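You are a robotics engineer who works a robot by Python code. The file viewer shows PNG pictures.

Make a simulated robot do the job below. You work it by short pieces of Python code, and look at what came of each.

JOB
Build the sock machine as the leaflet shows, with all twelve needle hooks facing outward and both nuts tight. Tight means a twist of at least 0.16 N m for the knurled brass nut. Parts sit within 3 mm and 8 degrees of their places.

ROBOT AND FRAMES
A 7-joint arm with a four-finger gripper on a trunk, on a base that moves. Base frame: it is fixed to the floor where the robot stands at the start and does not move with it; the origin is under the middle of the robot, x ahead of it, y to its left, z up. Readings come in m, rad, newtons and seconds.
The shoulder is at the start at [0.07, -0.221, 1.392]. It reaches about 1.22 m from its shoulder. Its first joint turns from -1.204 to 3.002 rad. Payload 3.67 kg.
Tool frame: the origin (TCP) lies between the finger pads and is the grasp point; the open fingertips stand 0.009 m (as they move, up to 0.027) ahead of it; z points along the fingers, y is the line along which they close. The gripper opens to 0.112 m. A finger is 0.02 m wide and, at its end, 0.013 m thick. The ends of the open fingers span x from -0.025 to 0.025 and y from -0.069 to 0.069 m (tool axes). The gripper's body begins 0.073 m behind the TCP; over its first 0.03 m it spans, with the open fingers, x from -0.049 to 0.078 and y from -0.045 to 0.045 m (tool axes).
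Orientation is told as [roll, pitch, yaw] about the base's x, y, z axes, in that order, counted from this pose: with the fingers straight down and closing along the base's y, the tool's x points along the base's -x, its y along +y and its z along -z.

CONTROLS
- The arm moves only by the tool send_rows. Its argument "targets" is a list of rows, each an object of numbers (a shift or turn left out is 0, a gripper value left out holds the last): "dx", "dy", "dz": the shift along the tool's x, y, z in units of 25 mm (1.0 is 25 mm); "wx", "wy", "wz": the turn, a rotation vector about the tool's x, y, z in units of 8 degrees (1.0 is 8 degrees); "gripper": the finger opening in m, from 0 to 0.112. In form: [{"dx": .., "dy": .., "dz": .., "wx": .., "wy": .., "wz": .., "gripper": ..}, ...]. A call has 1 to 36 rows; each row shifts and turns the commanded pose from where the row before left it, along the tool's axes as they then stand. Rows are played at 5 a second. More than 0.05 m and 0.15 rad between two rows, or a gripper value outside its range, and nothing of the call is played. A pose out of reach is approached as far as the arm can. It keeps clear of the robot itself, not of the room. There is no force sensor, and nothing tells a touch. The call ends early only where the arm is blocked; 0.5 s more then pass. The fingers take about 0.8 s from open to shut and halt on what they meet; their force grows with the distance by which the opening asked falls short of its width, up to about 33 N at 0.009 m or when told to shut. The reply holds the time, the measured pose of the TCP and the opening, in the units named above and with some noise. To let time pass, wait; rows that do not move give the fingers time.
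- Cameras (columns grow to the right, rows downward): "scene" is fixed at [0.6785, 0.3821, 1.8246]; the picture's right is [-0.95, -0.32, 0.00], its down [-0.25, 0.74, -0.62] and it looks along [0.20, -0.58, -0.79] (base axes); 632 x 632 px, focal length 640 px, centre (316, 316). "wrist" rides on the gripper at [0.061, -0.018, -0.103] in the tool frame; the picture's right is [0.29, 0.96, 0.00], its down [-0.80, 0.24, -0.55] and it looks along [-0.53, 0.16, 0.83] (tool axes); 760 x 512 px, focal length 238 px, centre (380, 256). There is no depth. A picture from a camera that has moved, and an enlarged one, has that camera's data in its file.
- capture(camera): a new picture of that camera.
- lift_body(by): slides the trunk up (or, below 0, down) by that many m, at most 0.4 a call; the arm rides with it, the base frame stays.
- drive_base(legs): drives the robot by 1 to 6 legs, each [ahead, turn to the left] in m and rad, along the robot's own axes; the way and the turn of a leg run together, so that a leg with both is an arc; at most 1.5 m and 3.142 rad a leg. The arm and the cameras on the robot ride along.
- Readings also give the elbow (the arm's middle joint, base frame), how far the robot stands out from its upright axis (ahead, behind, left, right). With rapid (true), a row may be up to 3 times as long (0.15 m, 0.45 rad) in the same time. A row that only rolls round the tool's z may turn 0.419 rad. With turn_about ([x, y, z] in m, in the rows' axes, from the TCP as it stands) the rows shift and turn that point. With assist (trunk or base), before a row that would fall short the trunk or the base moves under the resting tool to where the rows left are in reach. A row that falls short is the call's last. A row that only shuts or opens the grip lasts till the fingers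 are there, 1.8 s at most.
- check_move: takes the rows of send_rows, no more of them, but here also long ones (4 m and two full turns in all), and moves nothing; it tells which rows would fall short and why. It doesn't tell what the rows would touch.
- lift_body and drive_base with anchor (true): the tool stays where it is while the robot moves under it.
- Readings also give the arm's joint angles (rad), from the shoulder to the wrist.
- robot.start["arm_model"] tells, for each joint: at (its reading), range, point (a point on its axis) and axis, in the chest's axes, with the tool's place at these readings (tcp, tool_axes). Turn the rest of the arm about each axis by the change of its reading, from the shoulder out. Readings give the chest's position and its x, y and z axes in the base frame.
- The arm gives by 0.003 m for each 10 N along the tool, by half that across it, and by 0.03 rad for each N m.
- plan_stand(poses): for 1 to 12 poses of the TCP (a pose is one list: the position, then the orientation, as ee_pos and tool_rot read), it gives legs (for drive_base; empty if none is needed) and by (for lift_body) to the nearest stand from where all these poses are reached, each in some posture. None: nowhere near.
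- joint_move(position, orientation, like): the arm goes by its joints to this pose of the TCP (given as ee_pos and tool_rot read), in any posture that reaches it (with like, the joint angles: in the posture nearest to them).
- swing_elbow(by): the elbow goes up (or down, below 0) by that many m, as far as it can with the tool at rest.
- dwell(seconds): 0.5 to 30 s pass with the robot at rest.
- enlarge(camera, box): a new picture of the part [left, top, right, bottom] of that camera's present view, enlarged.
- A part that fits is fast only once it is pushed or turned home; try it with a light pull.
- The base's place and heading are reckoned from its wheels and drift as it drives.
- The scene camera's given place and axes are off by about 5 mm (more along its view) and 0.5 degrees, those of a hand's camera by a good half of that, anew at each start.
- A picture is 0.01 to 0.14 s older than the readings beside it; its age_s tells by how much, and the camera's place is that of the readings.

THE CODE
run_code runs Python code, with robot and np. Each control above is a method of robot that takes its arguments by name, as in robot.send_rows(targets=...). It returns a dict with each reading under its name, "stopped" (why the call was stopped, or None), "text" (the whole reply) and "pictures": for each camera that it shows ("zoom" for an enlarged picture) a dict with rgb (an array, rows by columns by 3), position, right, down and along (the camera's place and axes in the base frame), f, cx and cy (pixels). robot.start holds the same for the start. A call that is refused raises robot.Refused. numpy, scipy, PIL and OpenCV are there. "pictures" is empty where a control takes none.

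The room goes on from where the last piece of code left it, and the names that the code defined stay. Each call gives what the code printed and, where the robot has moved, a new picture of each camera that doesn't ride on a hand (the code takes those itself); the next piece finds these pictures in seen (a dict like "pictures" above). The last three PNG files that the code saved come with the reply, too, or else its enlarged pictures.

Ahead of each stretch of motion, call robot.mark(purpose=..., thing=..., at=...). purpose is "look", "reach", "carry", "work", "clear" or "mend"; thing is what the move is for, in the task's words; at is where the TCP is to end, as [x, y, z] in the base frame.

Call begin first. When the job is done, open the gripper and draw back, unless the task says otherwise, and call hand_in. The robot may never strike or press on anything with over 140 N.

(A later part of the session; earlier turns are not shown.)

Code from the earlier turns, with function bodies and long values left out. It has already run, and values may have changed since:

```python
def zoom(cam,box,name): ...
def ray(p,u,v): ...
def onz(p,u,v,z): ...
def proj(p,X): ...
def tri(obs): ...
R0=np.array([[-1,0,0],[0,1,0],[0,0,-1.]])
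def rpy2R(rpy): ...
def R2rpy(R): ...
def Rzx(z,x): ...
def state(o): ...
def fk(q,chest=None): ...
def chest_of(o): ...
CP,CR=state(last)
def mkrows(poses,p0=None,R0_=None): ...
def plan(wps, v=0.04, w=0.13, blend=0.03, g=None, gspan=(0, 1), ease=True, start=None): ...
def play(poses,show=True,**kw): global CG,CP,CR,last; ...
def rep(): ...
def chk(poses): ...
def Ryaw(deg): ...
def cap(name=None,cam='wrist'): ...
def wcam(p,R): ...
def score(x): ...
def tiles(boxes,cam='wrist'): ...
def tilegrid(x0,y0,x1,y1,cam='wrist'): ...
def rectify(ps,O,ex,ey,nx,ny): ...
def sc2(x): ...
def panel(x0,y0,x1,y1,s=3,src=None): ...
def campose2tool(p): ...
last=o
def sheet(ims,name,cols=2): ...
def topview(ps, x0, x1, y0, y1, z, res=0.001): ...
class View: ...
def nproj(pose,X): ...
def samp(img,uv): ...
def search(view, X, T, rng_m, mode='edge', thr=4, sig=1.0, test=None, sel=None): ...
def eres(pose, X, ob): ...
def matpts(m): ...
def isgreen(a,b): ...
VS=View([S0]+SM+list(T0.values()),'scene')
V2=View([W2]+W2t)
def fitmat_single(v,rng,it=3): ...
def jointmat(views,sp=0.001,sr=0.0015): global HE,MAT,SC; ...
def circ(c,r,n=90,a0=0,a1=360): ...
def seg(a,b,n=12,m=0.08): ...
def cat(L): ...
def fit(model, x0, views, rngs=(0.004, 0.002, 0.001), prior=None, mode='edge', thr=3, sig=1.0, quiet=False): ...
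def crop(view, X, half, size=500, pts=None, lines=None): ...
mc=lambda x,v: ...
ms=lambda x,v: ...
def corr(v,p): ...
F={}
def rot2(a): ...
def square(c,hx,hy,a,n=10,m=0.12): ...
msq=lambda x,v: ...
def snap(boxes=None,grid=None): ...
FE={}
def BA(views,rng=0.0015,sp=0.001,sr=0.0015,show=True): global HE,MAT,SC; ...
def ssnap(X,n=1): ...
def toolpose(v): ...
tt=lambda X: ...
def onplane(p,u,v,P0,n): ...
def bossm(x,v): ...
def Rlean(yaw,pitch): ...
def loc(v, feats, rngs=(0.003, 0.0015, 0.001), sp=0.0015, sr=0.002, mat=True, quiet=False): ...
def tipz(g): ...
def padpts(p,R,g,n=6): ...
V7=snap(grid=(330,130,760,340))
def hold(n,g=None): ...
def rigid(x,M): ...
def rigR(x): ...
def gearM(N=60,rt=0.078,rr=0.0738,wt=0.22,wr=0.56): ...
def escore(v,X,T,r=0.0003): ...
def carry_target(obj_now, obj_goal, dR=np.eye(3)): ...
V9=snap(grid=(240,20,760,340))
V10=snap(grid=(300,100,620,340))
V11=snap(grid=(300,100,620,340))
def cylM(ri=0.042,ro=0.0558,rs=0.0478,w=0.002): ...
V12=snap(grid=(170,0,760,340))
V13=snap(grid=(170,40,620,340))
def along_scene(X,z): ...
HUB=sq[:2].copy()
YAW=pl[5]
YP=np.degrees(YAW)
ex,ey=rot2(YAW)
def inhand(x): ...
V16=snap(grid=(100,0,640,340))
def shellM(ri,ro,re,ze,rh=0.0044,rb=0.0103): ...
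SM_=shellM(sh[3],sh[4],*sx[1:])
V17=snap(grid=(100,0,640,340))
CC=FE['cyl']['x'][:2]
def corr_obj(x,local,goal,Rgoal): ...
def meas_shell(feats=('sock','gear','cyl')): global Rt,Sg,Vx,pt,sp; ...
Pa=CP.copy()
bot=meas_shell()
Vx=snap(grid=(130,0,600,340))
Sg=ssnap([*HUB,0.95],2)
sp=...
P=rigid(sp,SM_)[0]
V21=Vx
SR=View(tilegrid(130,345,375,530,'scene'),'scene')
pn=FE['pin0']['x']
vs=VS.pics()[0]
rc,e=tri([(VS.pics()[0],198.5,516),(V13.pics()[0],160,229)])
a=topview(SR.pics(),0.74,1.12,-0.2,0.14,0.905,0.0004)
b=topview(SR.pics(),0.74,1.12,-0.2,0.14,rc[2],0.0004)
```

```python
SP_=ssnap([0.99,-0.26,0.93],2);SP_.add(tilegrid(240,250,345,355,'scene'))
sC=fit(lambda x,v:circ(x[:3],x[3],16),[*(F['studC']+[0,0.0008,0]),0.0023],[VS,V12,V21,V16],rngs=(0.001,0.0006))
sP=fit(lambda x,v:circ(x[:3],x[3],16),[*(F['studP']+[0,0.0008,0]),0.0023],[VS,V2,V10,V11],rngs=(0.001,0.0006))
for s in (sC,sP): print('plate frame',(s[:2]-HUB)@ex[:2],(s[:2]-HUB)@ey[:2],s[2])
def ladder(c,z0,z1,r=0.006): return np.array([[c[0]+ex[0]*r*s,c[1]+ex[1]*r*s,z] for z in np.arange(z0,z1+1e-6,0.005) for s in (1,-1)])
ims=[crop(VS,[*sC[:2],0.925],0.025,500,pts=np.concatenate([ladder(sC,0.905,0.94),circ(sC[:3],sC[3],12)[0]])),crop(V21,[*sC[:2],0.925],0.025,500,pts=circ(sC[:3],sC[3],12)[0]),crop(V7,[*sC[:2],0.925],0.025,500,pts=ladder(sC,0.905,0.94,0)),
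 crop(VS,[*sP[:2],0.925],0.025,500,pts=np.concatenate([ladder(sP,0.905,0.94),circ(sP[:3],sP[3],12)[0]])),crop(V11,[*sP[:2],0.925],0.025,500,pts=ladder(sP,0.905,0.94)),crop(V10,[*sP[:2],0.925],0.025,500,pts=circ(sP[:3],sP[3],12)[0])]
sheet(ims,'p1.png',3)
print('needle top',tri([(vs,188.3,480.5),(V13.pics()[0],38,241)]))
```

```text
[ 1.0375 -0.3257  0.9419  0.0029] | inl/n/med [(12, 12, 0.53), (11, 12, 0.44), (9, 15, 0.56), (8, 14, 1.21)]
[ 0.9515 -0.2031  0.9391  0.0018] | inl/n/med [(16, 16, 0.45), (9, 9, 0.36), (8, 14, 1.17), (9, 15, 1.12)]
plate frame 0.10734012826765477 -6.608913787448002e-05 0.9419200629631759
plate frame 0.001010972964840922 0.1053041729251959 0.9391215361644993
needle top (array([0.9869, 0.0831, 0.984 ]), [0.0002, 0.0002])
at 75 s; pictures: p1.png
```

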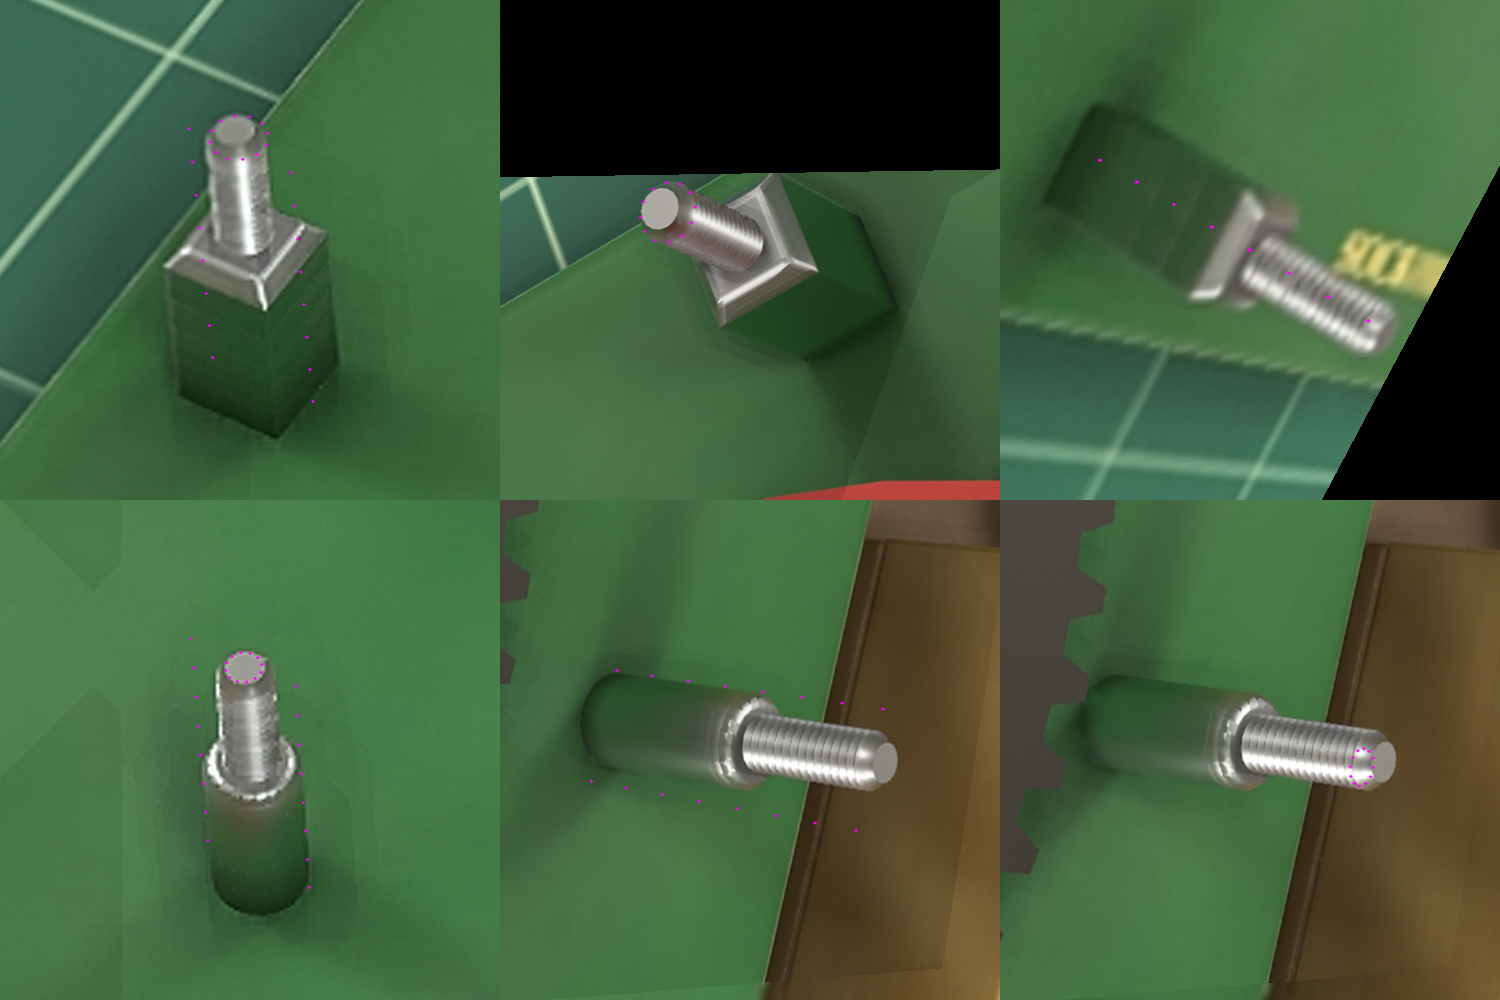

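```python
a,e=tri([(ims[3],245,168),(ims[4],385,263),(ims[5],384,262)]);print(a,e)
b,e=tri([(ims[0],235,130),(ims[1],160,208)]);print(b,e)
sP=fit(lambda x,v:circ(x[:3],0.00195,16),a,[VS,V10,V11],rngs=(0.0004,0.0003))
sC=fit(lambda x,v:circ(x[:3],0.00195,16),b,[VS,V21,V16,V17],rngs=(0.0004,0.0003))
for s in (sC,sP): print('plate frame',(s[:2]-HUB)@ex[:2],(s[:2]-HUB)@ey[:2],s[2])
FE['sP']=dict(x=sP,m=lambda x:circ(x[:3],0.00195,16),views=[VS,V10,V11]);FE['sC']=dict(x=sC,m=lambda x:circ(x[:3],0.00195,16),views=[VS,V21,V16,V17])
n2=FE['nut2']['x'];yawp=np.degrees(np.arctan2(pn[1]-n2[1],pn[0]-n2[0]))-90;RP=Ryaw(yawp)
Pp=np.array([pn[0],pn[1],0.955])
robot.mark(purpose='clear',thing='red cam shell',at=list(CP+[0,0,0.05]))
path=plan([(CP+[0,0,0.05],CR),([0.90,-0.12,1.075],Ryaw(40)),(Pp+[0,0,0.085],RP)],v=0.04,blend=0.035,g=0.060,gspan=(0.25,1))
path=path[:-1]+plan([(path[-1][0],RP),(Pp,RP)],v=0.028,start=path[-2][:2],blend=0.02);chk(path)
robot.mark(purpose='reach',thing='pinion',at=list(Pp-[0,0,0.03]))
play(path)
V22=snap(grid=(170,40,620,340));pt,Rt=loc(V22,['pin0','nut2'],mat=False,sp=0.003);print(tt(pn[:3]),tt(n2[:3]))
Sg=ssnap(pn[:3])
P=np.concatenate([FE[n]['m'](FE[n]['x'])[0] for n in ('nut2','pin0')])
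sheet([V22.raw[0],crop(V22,pn[:3],0.07,700,pts=P)],'p1.png')
```

```text
[ 0.9507 -0.202   0.9408] [0.0001, 0.0001, 0.0]
[ 1.0378 -0.3256  0.943 ] [0.0, 0.0]
[ 0.9507 -0.202   0.9409] | inl/n/med [(16, 16, 0.25), (15, 15, 0.31), (15, 15, 0.55)]
[ 1.0376 -0.3256  0.9431] | inl/n/med [(15, 15, 0.27), (16, 16, 0.27), (16, 16, 0.19), (16, 16, 0.22)]
plate frame 0.1075038536497988 4.8373174345605484e-05 0.9430660523500789
plate frame 8.070221349354581e-05 0.10627147033287641 0.9408730133713835
27 every row is in reach
t 82.6 p [0.9207 0.0494 0.9557] err mm [ 0.6075 -0.4955  0.7   ] rot err deg [ 0.0718  0.1562 -0.1408] gap 0.0594 q [2.115, -0.175, 0.443, 1.988, -1.112, -0.321, 1.904] trunk [-0.84, 0.0]
loc d [-1.7398 -0.5443  0.1415  0.0914 -0.3551  2.1688] [('pin0', 46, 50), ('nut2', 21, 24)] mat 0 
tool [0.9197 0.0497 0.9545] minus cmd mm [-0.3575 -0.1658 -0.4962] rot deg [ 0.1544  0.196  -0.1572]
[-0.4553  0.2521 47.2649] [ -0.643  -58.4256  53.542 ]
at 83 s; pictures: scene, p1.png
```

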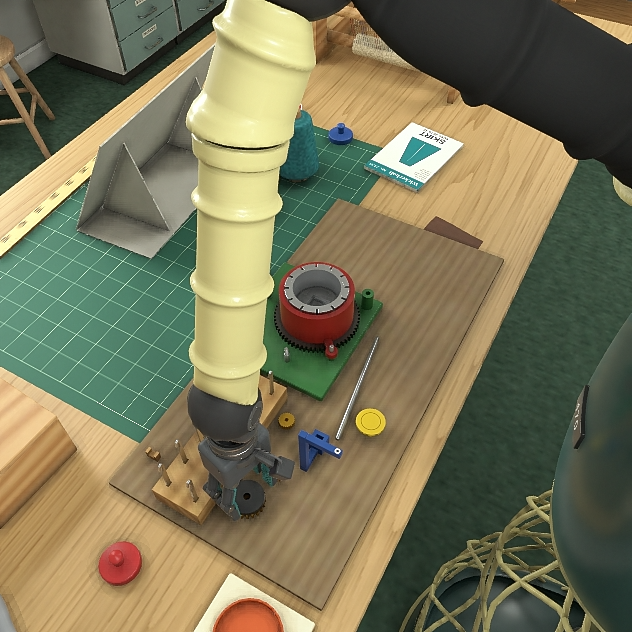

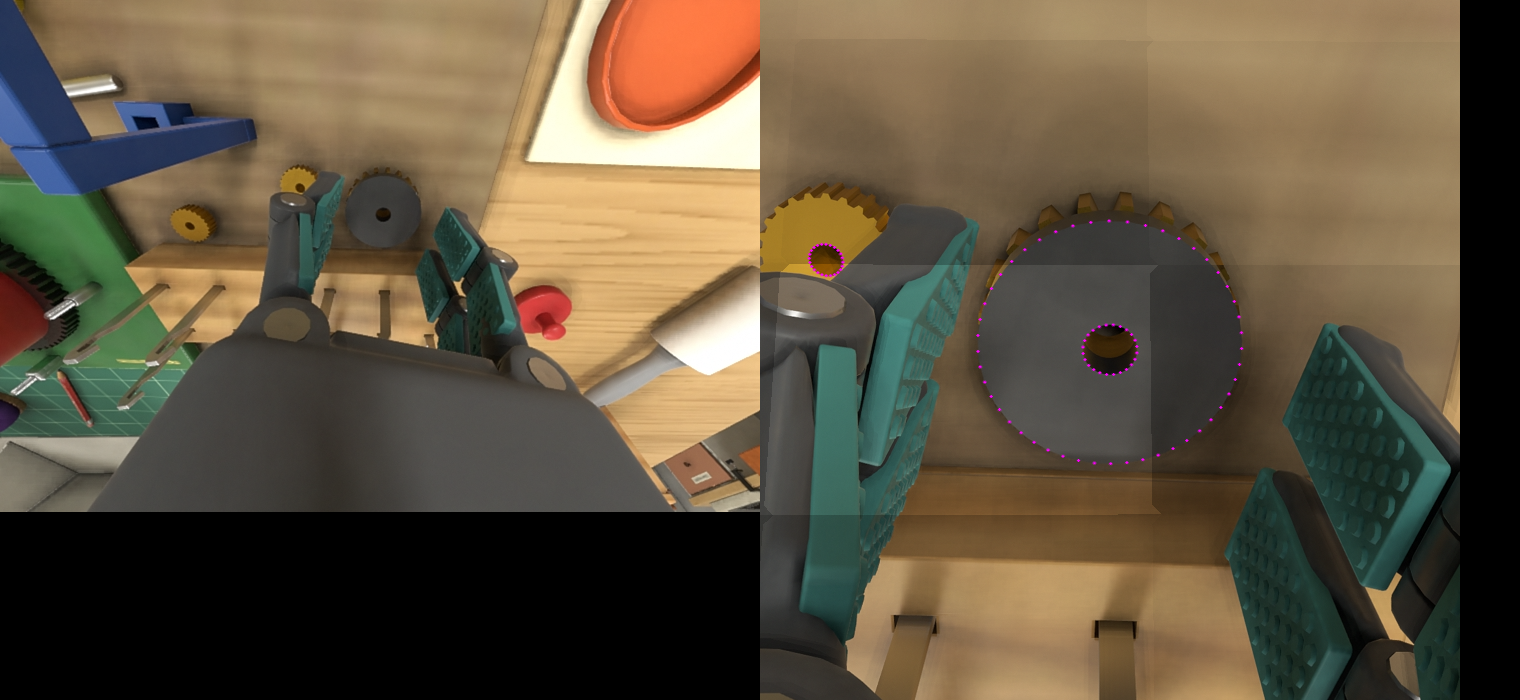

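```python
V22.add(tilegrid(0,0,260,420))
d=tt(pn[:3])/1000-np.array([-0.0012,-0.0003,0.0195])
play(plan([(CP+Rt@(d*[1,1,0.3]),CR),(CP+Rt@d,CR)],v=0.011,blend=0.005),show=False)
play(hold(1,0.052)+hold(3,0.038))
PM=cat([circ([0,0,0],pn[3],30),circ([0,0,0],pn[4],60)])
RPn=Ryaw(YP+90)
Pn=np.array([sP[0],sP[1],sP[2]+0.004+0.021+0.0195])-RPn@np.array([-0.0012,0.0005,0])
robot.mark(purpose='carry',thing='pinion',at=[Pn[0],Pn[1],0.945])
play(plan([(CP+[0,0,0.03],CR)],v=0.015))
V23=snap(grid=(290,130,520,320));pt,Rt=loc(V23,['nut2'],mat=False,sp=0.002)
x0=np.array([*(pt+Rt@np.array([-0.0012,0.0005,0.0195])),0,0,0])
pp=fit(lambda x,v:rigid([*x,0],PM),x0[:5],[V23],rngs=(0.002,0.001,0.0005),prior=[.02]*3+[.1]*2)
print(np.degrees(pp[3:]),tt(pp[:3]))
sheet([V23.raw[0],crop(V23,pp[:3],0.05,600,pts=rigid([*pp,0],PM)[0])],'p1.png')
```

```text
t 85.2 p [0.9205 0.0501 0.9285] err mm [ 0.9472 -0.6837  1.2609] rot err deg [ 0.0718  0.1562 -0.1408] gap 0.052 q [2.077, -0.213, 0.408, 1.962, -1.129, -0.281, 1.93] trunk [-0.84, 0.0]
t 86.4 p [0.9197 0.0518 0.957 ] err mm [ 0.1472  1.0163 -0.2391] rot err deg [ 0.0718  0.1562 -0.1408] gap 0.052 q [2.117, -0.173, 0.447, 1.99, -1.115, -0.325, 1.909] trunk [-0.84, 0.0]
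loc d [-0.7087 -1.6565 -3.4604  0.062   0.321  -0.1126] [('nut2', 21, 24)] mat 0 
tool [0.9192 0.0497 0.9553] minus cmd mm [-0.3148 -1.0452 -1.9425] rot deg [ 0.0947  0.2073 -0.2158]
[ 0.92    0.05    0.9347 -0.0018  0.0001] | inl/n/med [(72, 80, 0.25)]
[-0.1056  0.0048] [-0.6602  0.5619 20.5982]
at 86 s; pictures: scene, p1.png
```

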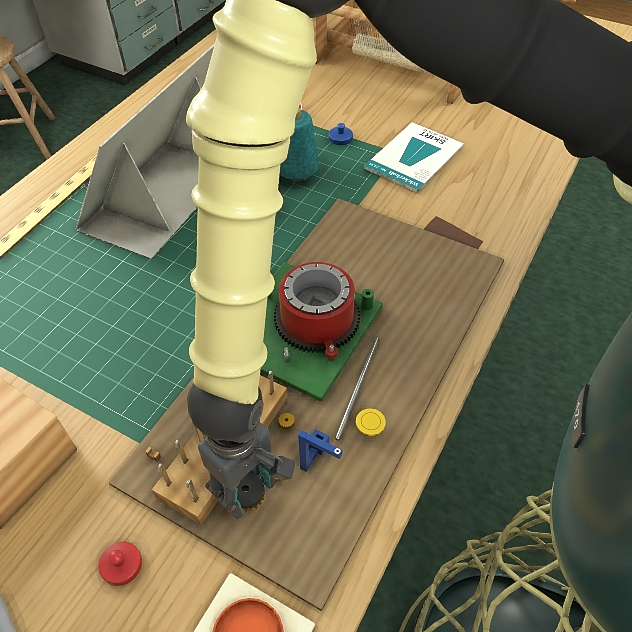

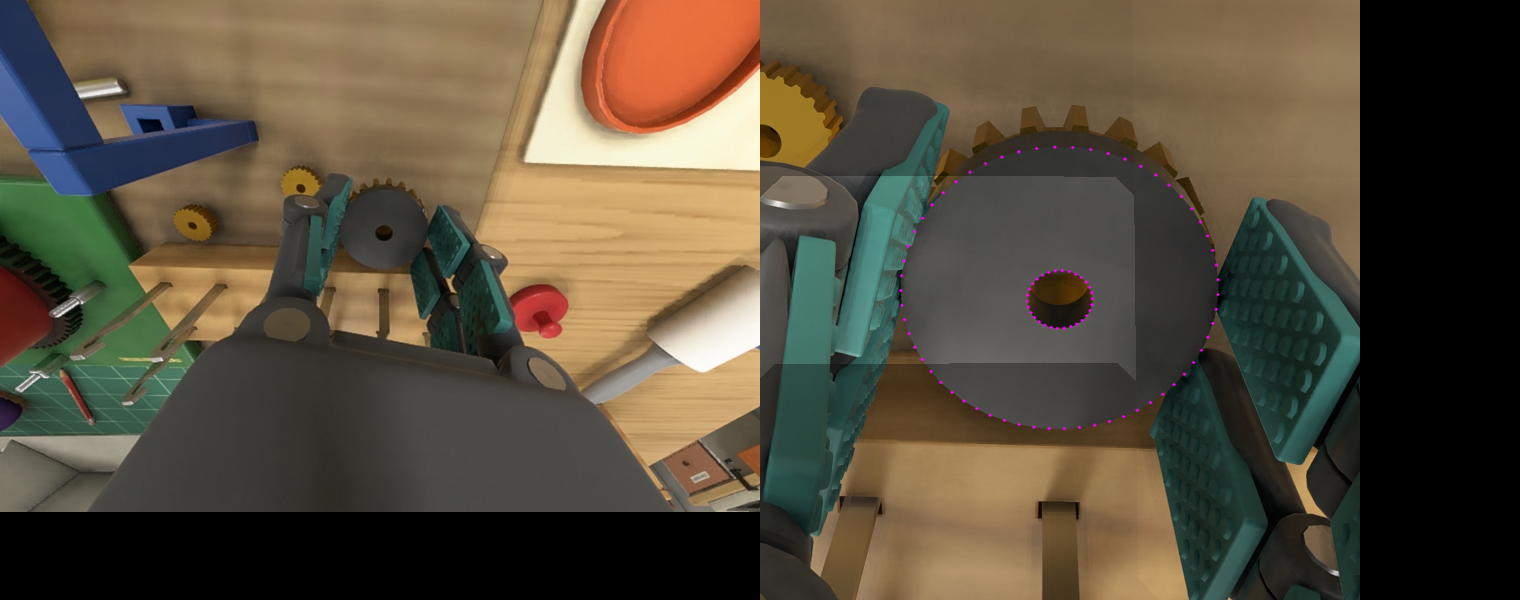

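```python
PH=tt(pp[:3])/1000
Pn=np.array([sP[0],sP[1],sP[2]+0.003+0.021])-RPn@PH
path=plan([([CP[0]-0.004,CP[1],1.062],CR),([Pn[0]-0.01,Pn[1]+0.03,1.062],RPn),(Pn+[0,0,0.05],RPn)],v=0.035,blend=0.03)
path=path[:-1]+plan([(path[-1][0],RPn),(Pn,RPn)],v=0.018,start=path[-2][:2],blend=0.01);chk(path)
play(path)
V24=snap(grid=(170,0,620,340));pt,Rt=loc(V24,['shell','cyl','gear','plate']);Sg=ssnap([*sP[:2],0.95])
x0=np.array([*(pt+Rt@PH),0,0])
pp=fit(lambda x,v:rigid([*x,0],PM),x0,[V24,Sg],rngs=(0.002,0.001,0.0005),prior=[.02]*3+[.1]*2)
print(np.degrees(pp[3:]),tt(pp[:3]),'off',(pp[:2]-sP[:2])*1000)
P=np.concatenate([rigid([*pp,0],PM)[0],circ(sP,0.002,12)[0]])
sheet([V24.raw[0],crop(Sg,pp[:3]-[0,0,0.02],0.06,600,pts=P)],'p1.png')
```

```text
24 every row is in reach
t 91.6 p [ 0.9505 -0.2014  0.9846] err mm [-0.6633  1.3606 -0.8712] rot err deg [-0.1794 -0.0256 -0.2175] gap 0.052 q [2.086, 0.534, 0.45, 2.098, -1.529, -0.653, -0.106] trunk [-0.84, 0.0]
loc d [-0.1592 -0.885   0.6267 -2.1152 -0.3212  1.0071] [('shell', 44, 63), ('cyl', 95, 104), ('gear', 2, 13), ('plate', 18, 21)] mat 233 0.26
tool [ 0.9523 -0.2028  0.9848] minus cmd mm [ 1.1097  0.0071 -0.7102] rot deg [-0.3329  0.0527 -0.1311]
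[ 0.9518 -0.2023  0.9644 -0.0043 -0.002 ] | inl/n/med [(70, 76, 0.34), (64, 64, 0.17)]
[-0.2483 -0.1145] [-0.5222  0.5168 20.323 ] off [ 1.1123 -0.2538]
at 92 s; pictures: scene, p1.png
```

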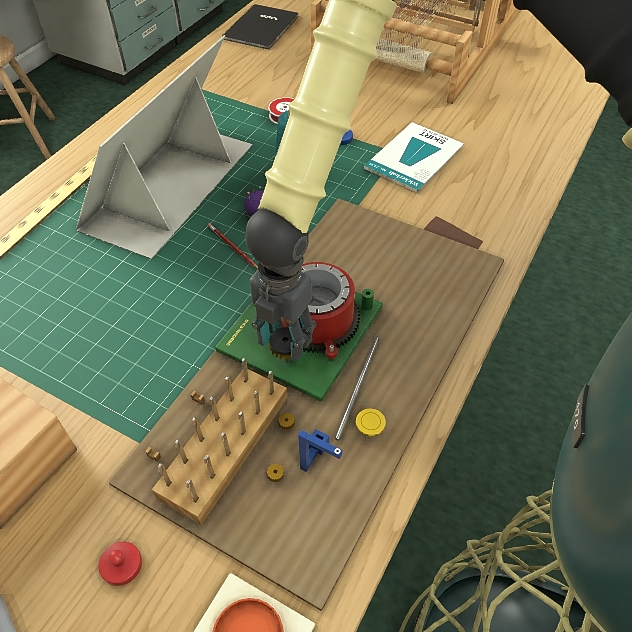

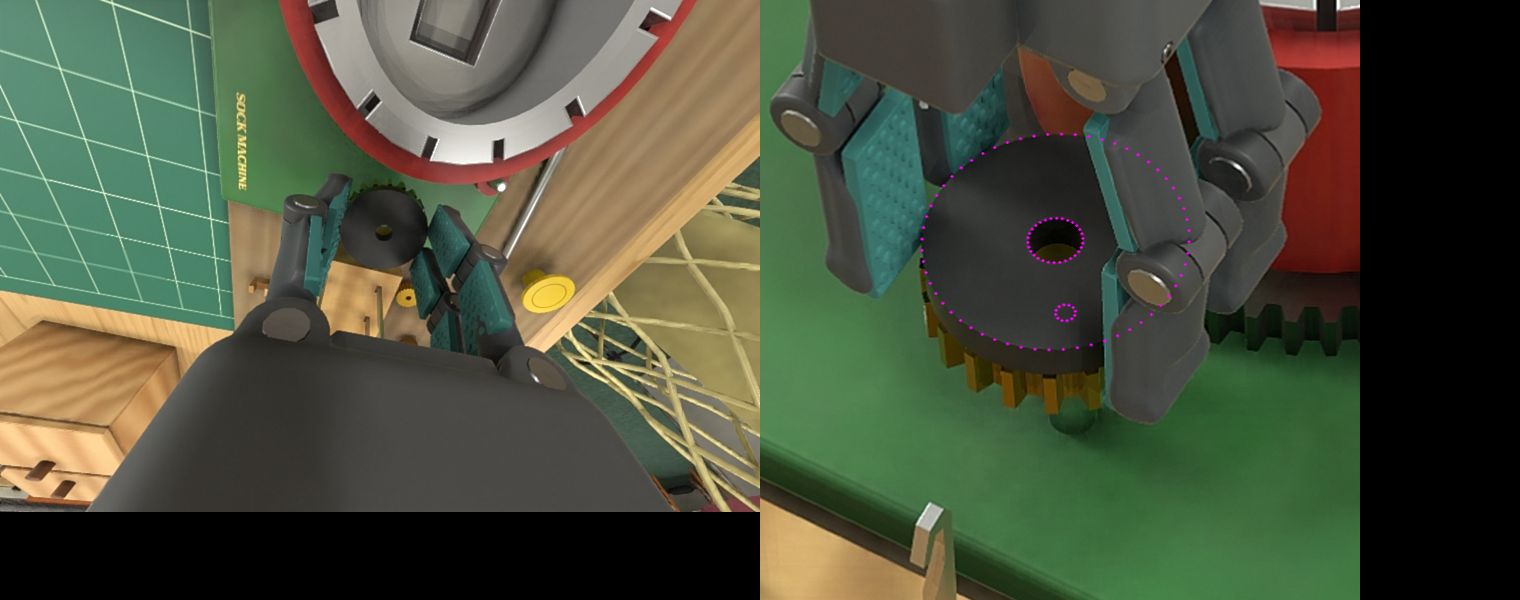

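```python
c=np.array([*(sP[:2]-pp[:2]),0])+ey*0.0003;Pa=CP+c
play(plan([(Pa+[0,0,-0.004],CR),(Pa+[0,0,0.9395-pp[2]],CR)],v=0.007,blend=0.002))
e=state(last)[0][2]-CP[2]
if e<0.003: play(plan([(Pa+[0,0,0.924-pp[2]],CR)],v=0.005)+[(Pa+[0,0,0.924-pp[2]],CR,None)])
V25=snap(grid=(170,0,620,340));pt,Rt=loc(V25,['shell','cyl','plate']);Sg=ssnap([*sP[:2],0.93])
x0=np.array([*(pt+Rt@PH),0,0])
p2=fit(lambda x,v:rigid([*x,0],PM),x0,[V25,Sg],rngs=(0.002,0.001,0.0005),prior=[.02]*3+[.1]*2)
print(np.degrees(p2[3:]),tt(p2[:3]),'off',(p2[:2]-sP[:2])*1000)
sheet([crop(V25,p2[:3],0.05,700),crop(Sg,p2[:3],0.05,700)],'p1.png')
```

```text
t 92.9 p [ 0.9496 -0.2026  0.961 ] err mm [-0.5041 -0.3884  0.4641] rot err deg [ 0.     0.    -0.103] gap 0.052 q [2.044, 0.515, 0.436, 2.077, -1.566, -0.621, -0.079] trunk [-0.84, 0.0]
t 94.2 p [ 0.9503 -0.202   0.9464] err mm [0.1959 0.2116 1.3641] rot err deg [ 0.     0.    -0.103] gap 0.052 q [2.018, 0.511, 0.438, 2.065, -1.592, -0.614, -0.059] trunk [-0.84, 0.0]
loc d [-0.8469 -0.4492  0.7114 -0.6211 -1.1293  0.2351] [('shell', 19, 39), ('cyl', 58, 77), ('plate', 17, 22)] mat 173 0.19
tool [ 0.9516 -0.2029  0.9459] minus cmd mm [ 1.4999 -0.7227  0.8474] rot deg [-0.122   0.0879 -0.1103]
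[ 0.9511 -0.2023  0.9254 -0.0002 -0.0028] | inl/n/med [(55, 67, 0.32), (50, 52, 0.32)]
[-0.0132 -0.162 ] [-0.5723  0.5585 20.4536] off [ 0.3984 -0.3035]
at 94 s; pictures: scene, p1.png
```

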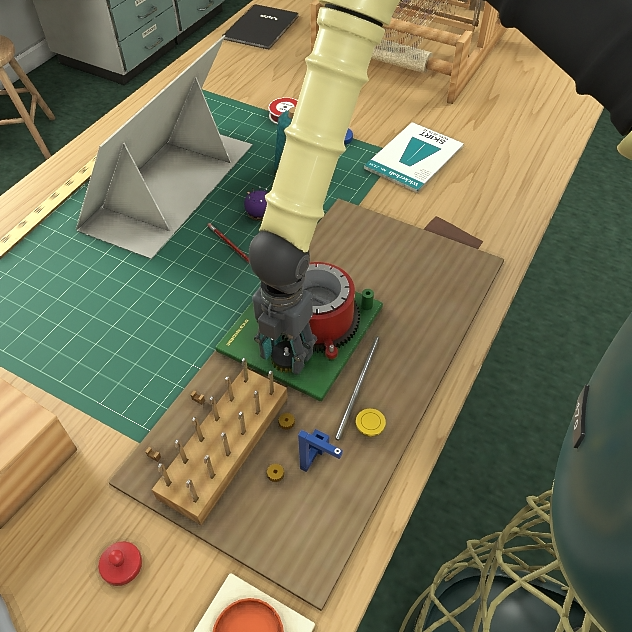

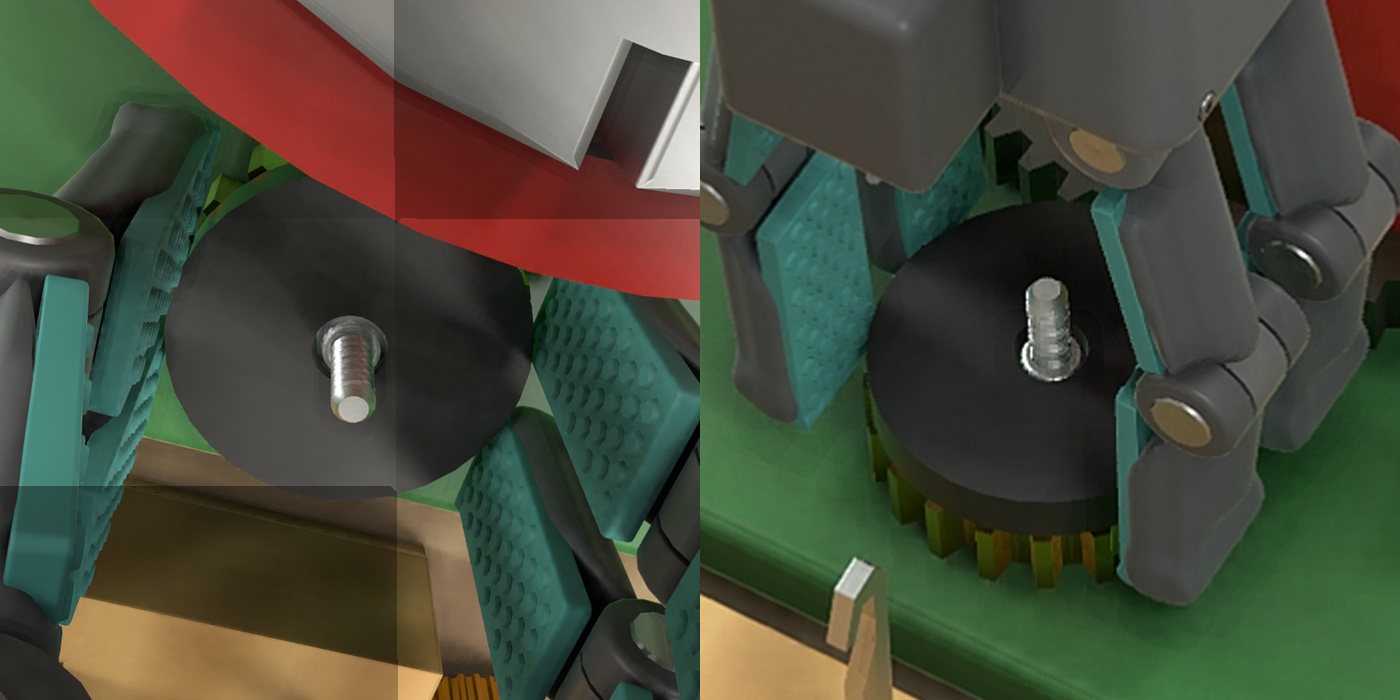

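```python
FE['pinion']=dict(x=p2.copy(),m=lambda x:rigid([*x,0],PM),views=[V25])
cb,e=tri([(VS.pics()[0],319.5,439),(V9.pics()[0],639,206),(V22.pics()[0],148,122)]);print(cb,e)
vv=[VS,V9,V10,V22,V2,V12]
sheet([crop(v,[0.84,-0.04,0.94],0.075,560) for v in vv],'p1.png',3)
cs=[crop(v,[0.84,-0.04,0.94],0.075,560) for v in vv]
```

```text
[ 0.847  -0.0739  0.9081] [0.0012, 0.0005, 0.0015]
at 94 s; pictures: p1.png
```

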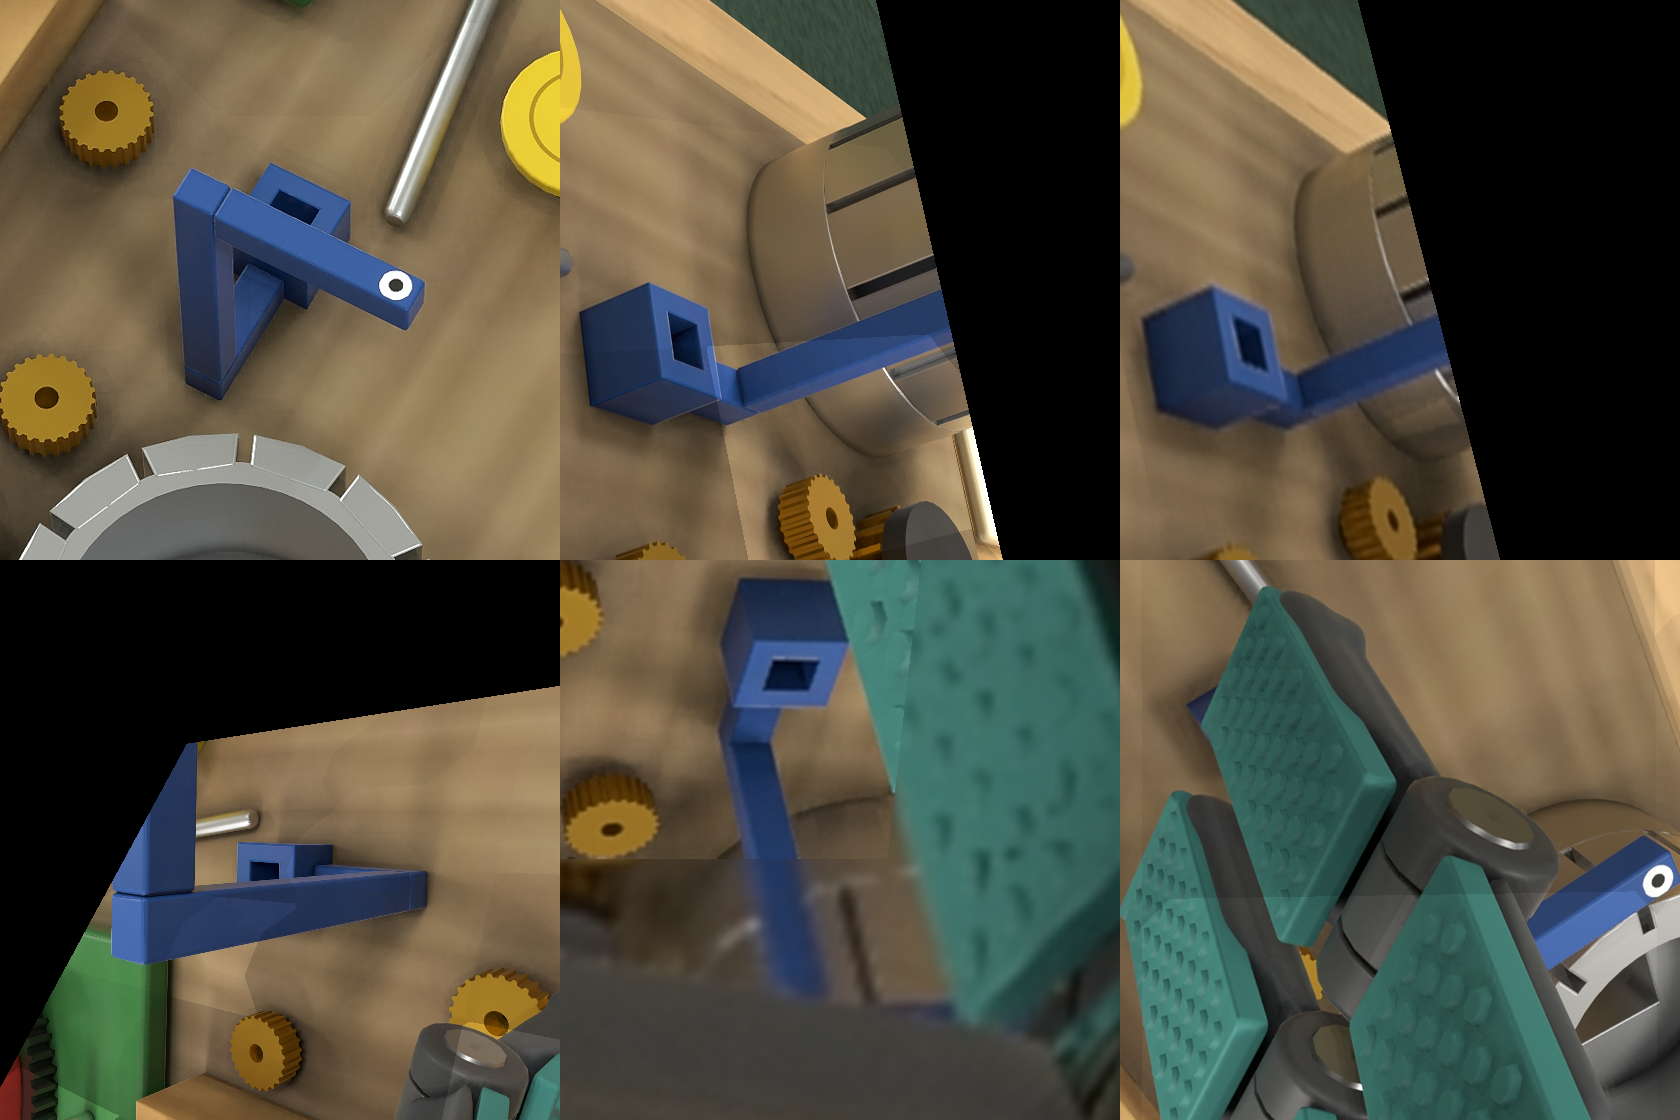

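```python
print(tri([(cs[0],272,165),(cs[1],103,380)]),tri([(cs[0],350,202),(cs[1],90,284)]),tri([(cs[0],175,196),(cs[3],147,402)]),tri([(cs[0],192,170),(cs[3],112,397)]))
def carM(a=0.0125,h=0.0066,u=0.045,w=0.0053,zt=0.088,l=0.058,e=0.054,hb=0.023):
    L=[square([0,0,0],a,a,0,8),square([0,0,0],h,h,0,6)]
    L+=[seg([w,u-w,zt],[w,u+w,zt],6),seg([w,u-w,zt],[-l,u-w,zt],16),seg([w,u+w,zt],[-l,u+w,zt],16),seg([-l,u-w,zt],[-l,u+w,zt],6),circ([-e,u,zt+0.0003],0.0038,20)]
    for sx in (1,-1):
        for sy in (1,-1): L.append(seg([sx*w,u+sy*w,-0.01],[sx*w,u+sy*w,zt-0.012],10))
    return cat(L)
kx=fit(lambda x,v:rigid([*x[:3],0,0,x[3]],carM(*x[4:])),[0.847,-0.0735,0.9095,-0.17,0.0125,0.0066,0.045,0.0053,0.088,0.058,0.053],[VS,V9,V22,V2,V12],rngs=(0.002,0.0015,0.001,0.0007),prior=[.02]*3+[.1]+[.005]*7)
KM=carM(*kx[4:]);k0=np.array([*kx[:3],0,0,kx[3]]);print(np.degrees(kx[3]))
sheet([crop(v,[0.84,-0.04,0.94],0.075,560,pts=rigid(k0,KM)[0]) for v in (VS,V9,V22)],'p1.png',3)
```

```text
(array([ 0.8598, -0.0882,  0.909 ]), [0.0006, 0.0006]) (array([ 0.8348, -0.0841,  0.9093]), [0.0002, 0.0002]) (array([ 0.8634, -0.027 ,  0.9966]), [0.0, 0.0]) (array([ 0.8618, -0.0347,  0.9982]), [0.0004, 0.0004])
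[ 0.8472 -0.0733  0.9093 -0.1725  0.013   0.0065  0.0448  0.0048  0.0888  0.0575  0.0537] | inl/n/med [(58, 76, 0.51), (28, 28, 0.16), (24, 37, 0.18), (63, 70, 0.63), (26, 47, 1.34)]
-9.886008724769832
at 94 s; pictures: p1.png
```

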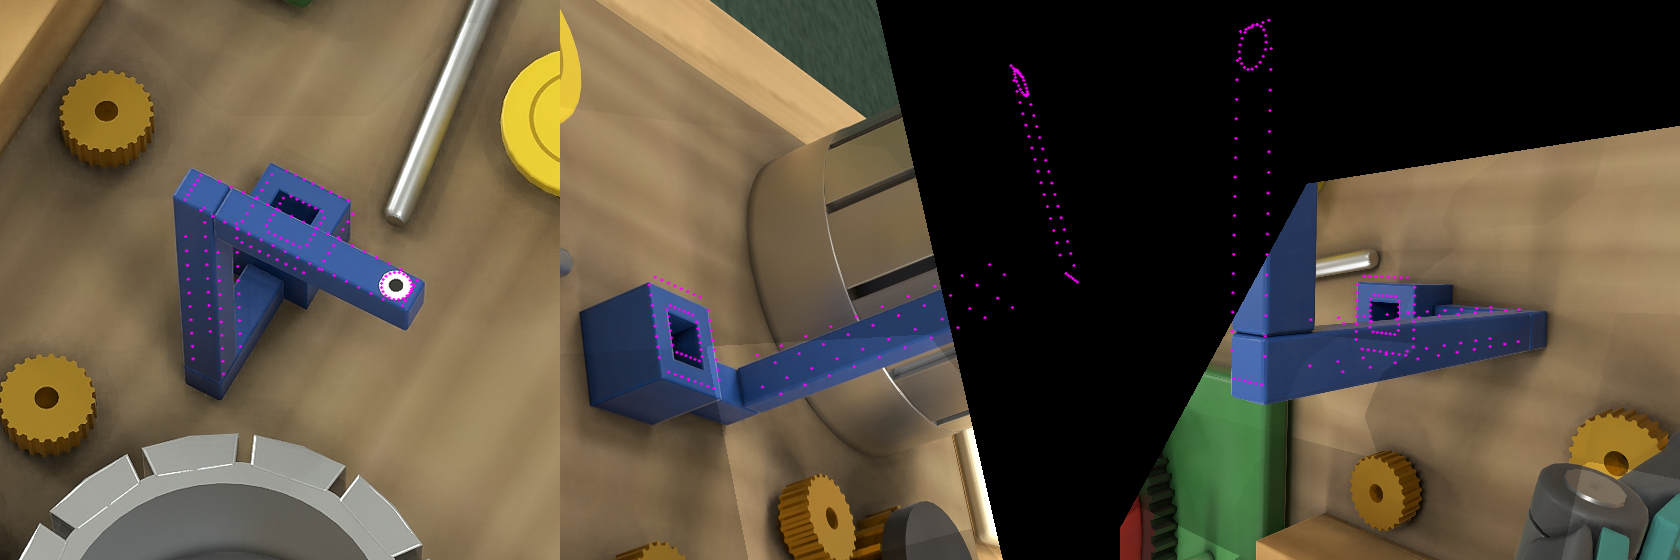

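```python
def carM(a=0.0127,h=0.0066,u=0.045,w=0.0048,zt=0.088,l=0.058,e=0.054,ux=0.0):
    L=[square([0,0,0],a,a,0,8),square([0,0,0],h,h,0,6)]
    L+=[seg([ux+w,u-w,zt],[ux+w,u+w,zt],6),seg([ux+w,u-w,zt],[-l,u-w,zt],16),seg([ux+w,u+w,zt],[-l,u+w,zt],16),seg([-l,u-w,zt],[-l,u+w,zt],6),circ([-e,u,zt+0.0003],0.0038,20)]
    for sx in (1,-1):
        for sy in (1,-1): L.append(seg([ux+sx*w,u+sy*w,-0.01],[ux+sx*w,u+sy*w,zt-0.012],10))
    return cat(L)
kx=fit(lambda x,v:rigid([*x[:3],0,0,x[3]],carM(*x[4:])),[0.8492,-0.0736,0.9092,-0.17,0.0127,0.0066,0.0448,0.0048,0.0888,0.0595,0.0557,0.0008],[VS,V9,V22,V2,V12],rngs=(0.0012,0.001,0.0007),prior=[.02]*3+[.1]+[.005]*8)
KM=carM(*kx[4:]);k0=np.array([*kx[:3],0,0,kx[3]]);print(np.degrees(kx[3]))
sheet([crop(v,[0.84,-0.04,0.94],0.075,560,pts=rigid(k0,KM)[0]) for v in (VS,V9,V22)],'p1.png',3)
```

```text
[ 0.8494 -0.0737  0.9093 -0.179   0.013   0.0064  0.0444  0.0051  0.0887  0.0601  0.0563  0.0004] | inl/n/med [(85, 101, 0.63), (64, 73, 0.19), (45, 62, 0.31), (94, 108, 0.31), (21, 45, 1.8)]
-10.257258737289954
at 94 s; pictures: p1.png
```

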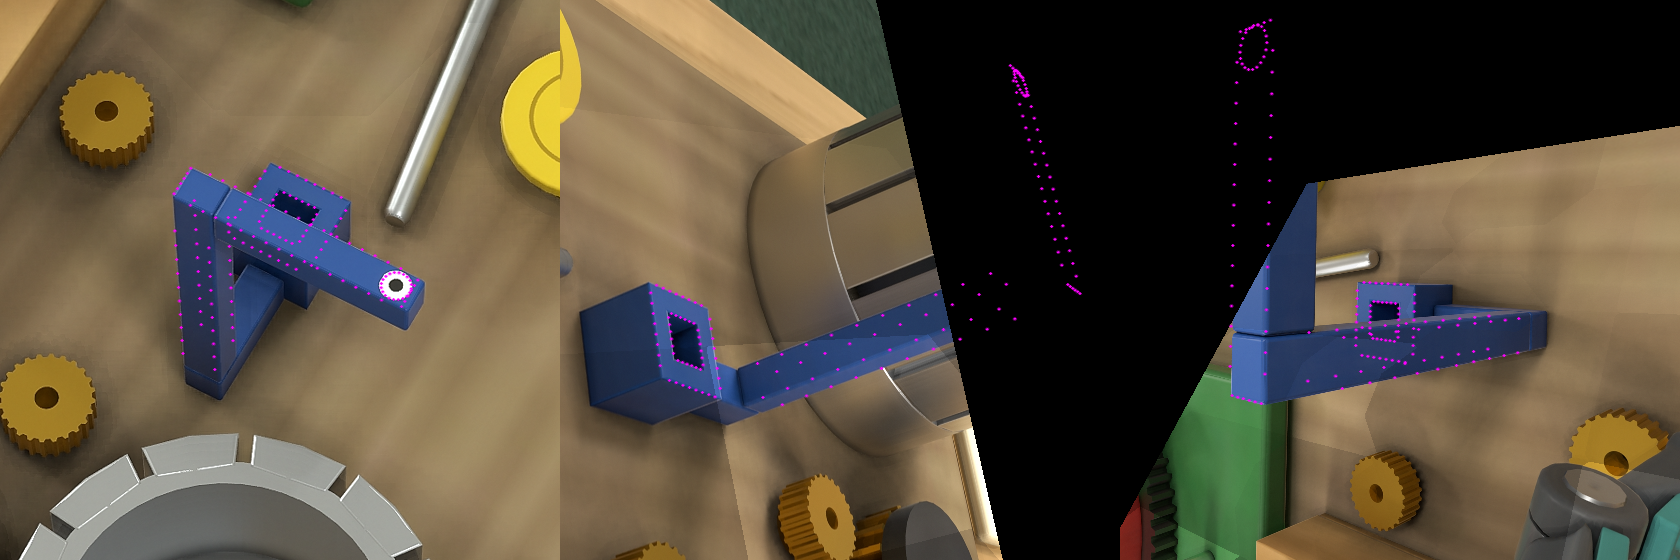

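```python
FE['car0']=dict(x=k0.copy(),m=lambda x:rigid(x,KM),views=[])
robot.mark(purpose='clear',thing='pinion',at=list(CP+[0,0,0.1]))
play([(CP+[0,0,0.0005],CR,0.056),(CP+[0,0,0.001],CR,0.062),(CP+[0,0,0.001],CR,None)],show=False)
RK=Ryaw(np.degrees(k0[5]));gk=k0[:3]+rigR(k0)@np.array([-0.016,kx[6],kx[8]])   # top of the arm under the TCP
Pk=gk+[0,0,0.04]
robot.mark(purpose='reach',thing='yarn carrier',at=list(gk+[0,0,0.006]))
path=plan([(CP+[0,0,0.105],CR),(Pk+[0.005,-0.01,0.025],Ryaw(0)),(Pk,RK)],v=0.035,blend=0.03,g=0.030,gspan=(0.35,1));chk(path)
play(path)
V26=snap(grid=(170,0,560,340));pt,Rt=loc(V26,['car0','nut1','nut2'],mat=False,sp=0.003,rngs=(0.003,0.002,0.001,0.0007));print(tt(gk))
Sg=ssnap([*sP[:2],0.93])
p3=fit(lambda x,v:rigid([x[0],x[1],p2[2],0,0,0],PM),p2[:2],[Sg],rngs=(0.002,0.001,0.0005));FE['pinion']['x'][:2]=p3
sheet([V26.raw[0],crop(V26,[0.84,-0.045,0.94],0.06,700,pts=rigid(k0,KM)[0])],'p1.png')
```

```text
17 every row is in reach
t 99.2 p [ 0.841  -0.0275  1.0382] err mm [-0.6092 -0.3319  0.2135] rot err deg [-0.1947  0.2101 -0.1129] gap 0.0299 q [2.222, 0.11, 0.548, 2.285, -1.494, -0.497, 1.943] trunk [-0.84, 0.0]
loc d [-0.6913 -1.8881 -0.3174  3.8172 -0.4892  0.5419] [('car0', 80, 129), ('nut1', 0, 0), ('nut2', 24, 24)] mat 0 
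tool [ 0.8417 -0.0278  1.038 ] minus cmd mm [ 0.1312 -0.6625 -0.029 ] rot deg [-0.0913  0.1129 -0.0365]
[ 0.1814  0.7051 39.9701]
[ 0.9512 -0.2024] | inl/n/med [(16, 17, 0.22)]
at 99 s; pictures: scene, p1.png
```

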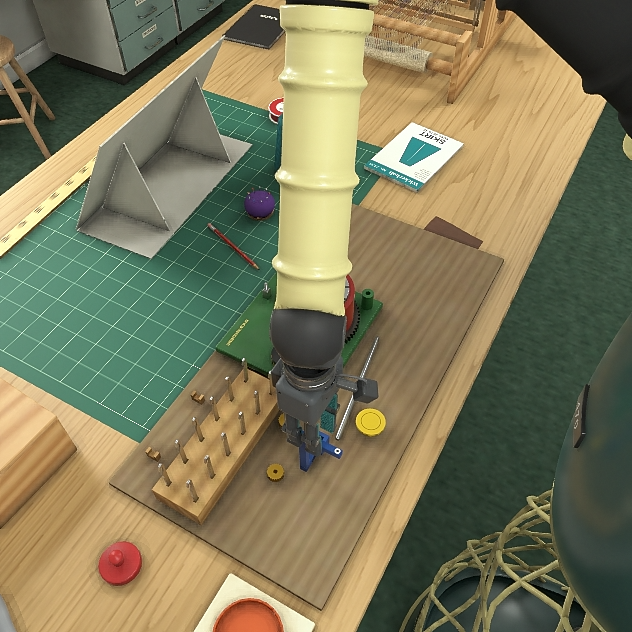

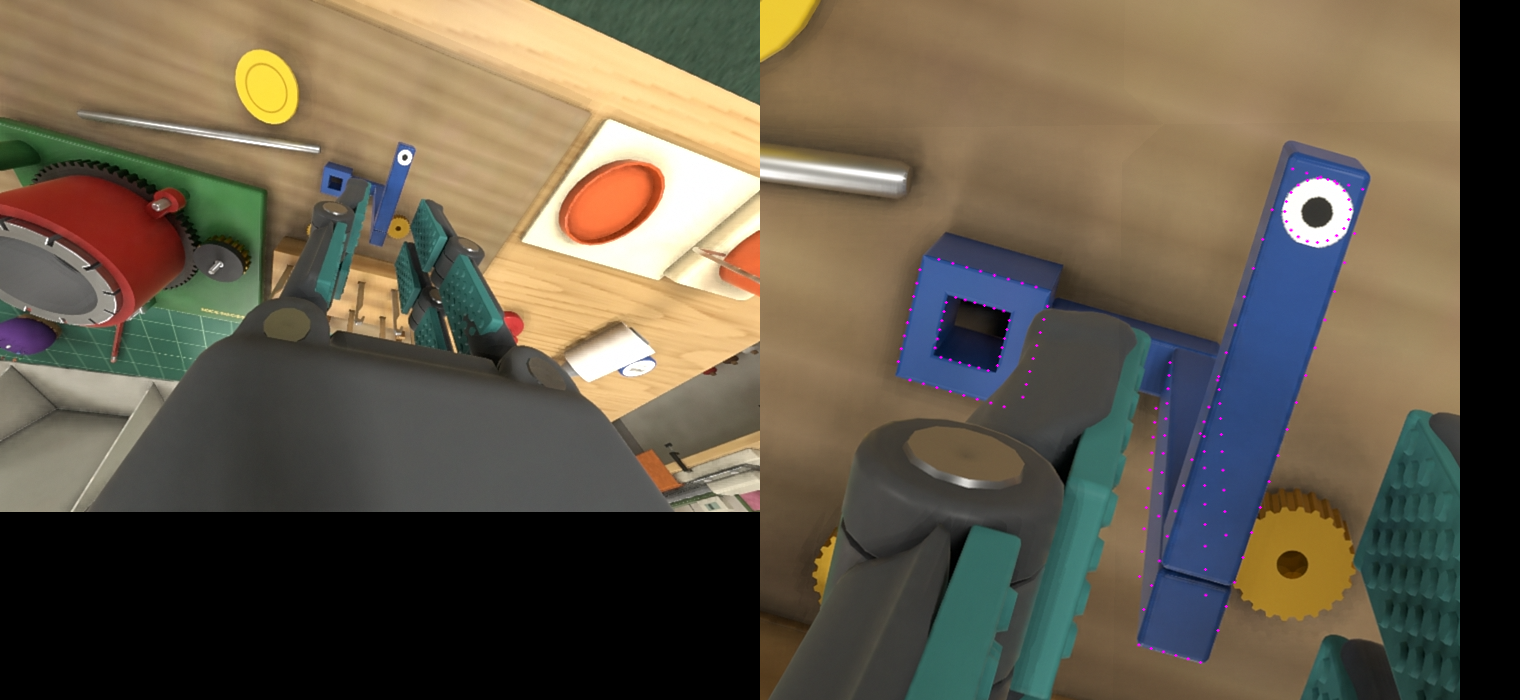

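```python
V26.add(tilegrid(0,60,200,400))
def carM(a=0.013,h=0.0064,u=0.0444,w=0.0051,zt=0.0887,l=0.0618,e=0.0563,ux=0.0,re=0.0042):
    L=[square([0,0,0],a,a,0,8),square([0,0,0],h,h,0,6)]
    L+=[seg([ux+w,u-w,zt],[ux+w,u+w,zt],6),seg([ux+w,u-w,zt],[-l,u-w,zt],16),seg([ux+w,u+w,zt],[-l,u+w,zt],16),seg([-l,u-w,zt],[-l,u+w,zt],6),circ([-e,u,zt+0.0003],re,20)]
    for sx in (1,-1):
        for sy in (1,-1): L.append(seg([ux+sx*w,u+sy*w,-0.01],[ux+sx*w,u+sy*w,zt-0.012],10))
    return cat(L)
FE['car0']['m']=lambda x:rigid(x,KM)
for it in range(2):
    pt,Rt=loc(V26,['car0','nut2','pinion','shell','cyl','plate'],mat=False,sp=0.003,rngs=(0.0015,0.001,0.0007))
    kx=fit(lambda x,v:rigid([*x[:3],0,0,x[3]],carM(*x[4:])),[*kx[:9],0.0618,*kx[10:12],0.0042],[VS,V9,V22,V2,V26],rngs=(0.0008,0.0006),prior=[.02]*3+[.1]+[.005]*9)
    KM=carM(*kx[4:]);k0=np.array([*kx[:3],0,0,kx[3]]);FE['car0']['x']=k0
gk=k0[:3]+rigR(k0)@np.array([-0.016,kx[6],kx[8]])
d=tt(gk)/1000-np.array([0,0.0005,0.0055]);print(d)
play(plan([(CP+Rt@(d*[1,1,0.3]),CR),(CP+Rt@d,CR)],v=0.013,blend=0.005),show=False)
play(hold(1,0.02)+hold(1,0.011)+hold(3,0.0))
KH=(np.array([-0.016,0.0005-kx[6],0.0055+kx[8]]),R0.T.copy())
Pn=np.array([sC[0],sC[1],sC[2]+0.004+0.0233])-Ryaw(YP)@KH[0]
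robot.mark(purpose='carry',thing='yarn carrier',at=[Pn[0],Pn[1],Pn[2]-0.043])
play(plan([(CP+[0,0,0.03],CR)],v=0.015))
V27=snap(grid=(290,90,480,300));pt,Rt=loc(V27,['nut2','pinion','shell','cyl','plate'],mat=False)
kp=fit(lambda x,v:rigid(x,KM),[*(pt+Rt@KH[0]),0,0,k0[5]],[V27],rngs=(0.003,0.0015,0.001,0.0006),prior=[.005]*3+[.05]*3)
print(np.degrees(kp[3:]),tt(kp[:3]))
sheet([V27.raw[0],crop(V27,kp[:3]+[0,0.02,0.03],0.06,700,pts=rigid(kp,KM)[0])],'p1.png')
```

```text
loc d [-0.6715 -1.5375 -0.0558  2.2166  0.0071  0.3073] [('car0', 80, 126), ('nut2', 24, 24), ('pinion', 67, 74), ('shell', 76, 92), ('cyl', 133, 150), ('plate', 26, 33)] mat 0 
tool [ 0.8417 -0.0277  1.0382] minus cmd mm [ 0.1005 -0.4967  0.1858] rot deg [-0.183   0.1413 -0.05  ]
[ 0.8494 -0.0738  0.9093 -0.1739  0.013   0.0064  0.0448  0.005   0.0889  0.062   0.0558  0.0005  0.0041] | inl/n/med [(95, 100, 0.42), (63, 69, 0.15), (44, 60, 0.32), (95, 108, 0.36), (106, 134, 0.56)]
loc d [-0.656  -1.5105 -0.0105  2.2561  0.1214  0.244 ] [('car0', 101, 132), ('nut2', 24, 24), ('pinion', 67, 74), ('shell', 76, 92), ('cyl', 133, 150), ('plate', 27, 33)] mat 0 
tool [ 0.8417 -0.0276  1.0382] minus cmd mm [ 0.1044 -0.4697  0.224 ] rot deg [-0.1808  0.1478 -0.0536]
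[ 0.8494 -0.0738  0.9093 -0.1739  0.013   0.0064  0.0449  0.005   0.089   0.062   0.0558  0.0005  0.0041] | inl/n/med [(94, 100, 0.43), (63, 69, 0.15), (44, 60, 0.3), (95, 108, 0.36), (105, 134, 0.45)]
[0.0003 0.0004 0.0345]
t 102.1 p [ 0.8422 -0.0254  1.0044] err mm [0.9435 1.4137 0.8667] rot err deg [-0.0721  0.2459  0.0588] gap 0.0099 q [2.166, 0.077, 0.518, 2.264, -1.597, -0.466, 2.03] trunk [-0.84, 0.0]
t 103.4 p [ 0.8421 -0.0275  1.0349] err mm [ 0.8435 -0.6863  1.3667] rot err deg [-0.1848  0.2662  0.0591] gap 0.0099 q [2.218, 0.11, 0.546, 2.285, -1.501, -0.494, 1.944] trunk [-0.84, 0.0]
loc d [ 0.1472 -0.9424 -0.2668  0.1644 -0.5307  0.0611] [('nut2', 3, 6), ('pinion', 70, 71), ('shell', 89, 92), ('cyl', 135, 135), ('plate', 41, 49)] mat 0 
tool [ 0.8422 -0.0282  1.0342] minus cmd mm [ 0.9525 -1.4321  0.6177] rot deg [-0.0495  0.2528  0.1228]
[ 0.8498 -0.0749  0.9395 -0.0048 -0.0018 -0.1792] | inl/n/med [(100, 124, 0.37)]
[ -0.2776  -0.1022 -10.2668] [-16.0977 -44.3947  94.673 ]
at 103 s; pictures: scene, p1.png
```

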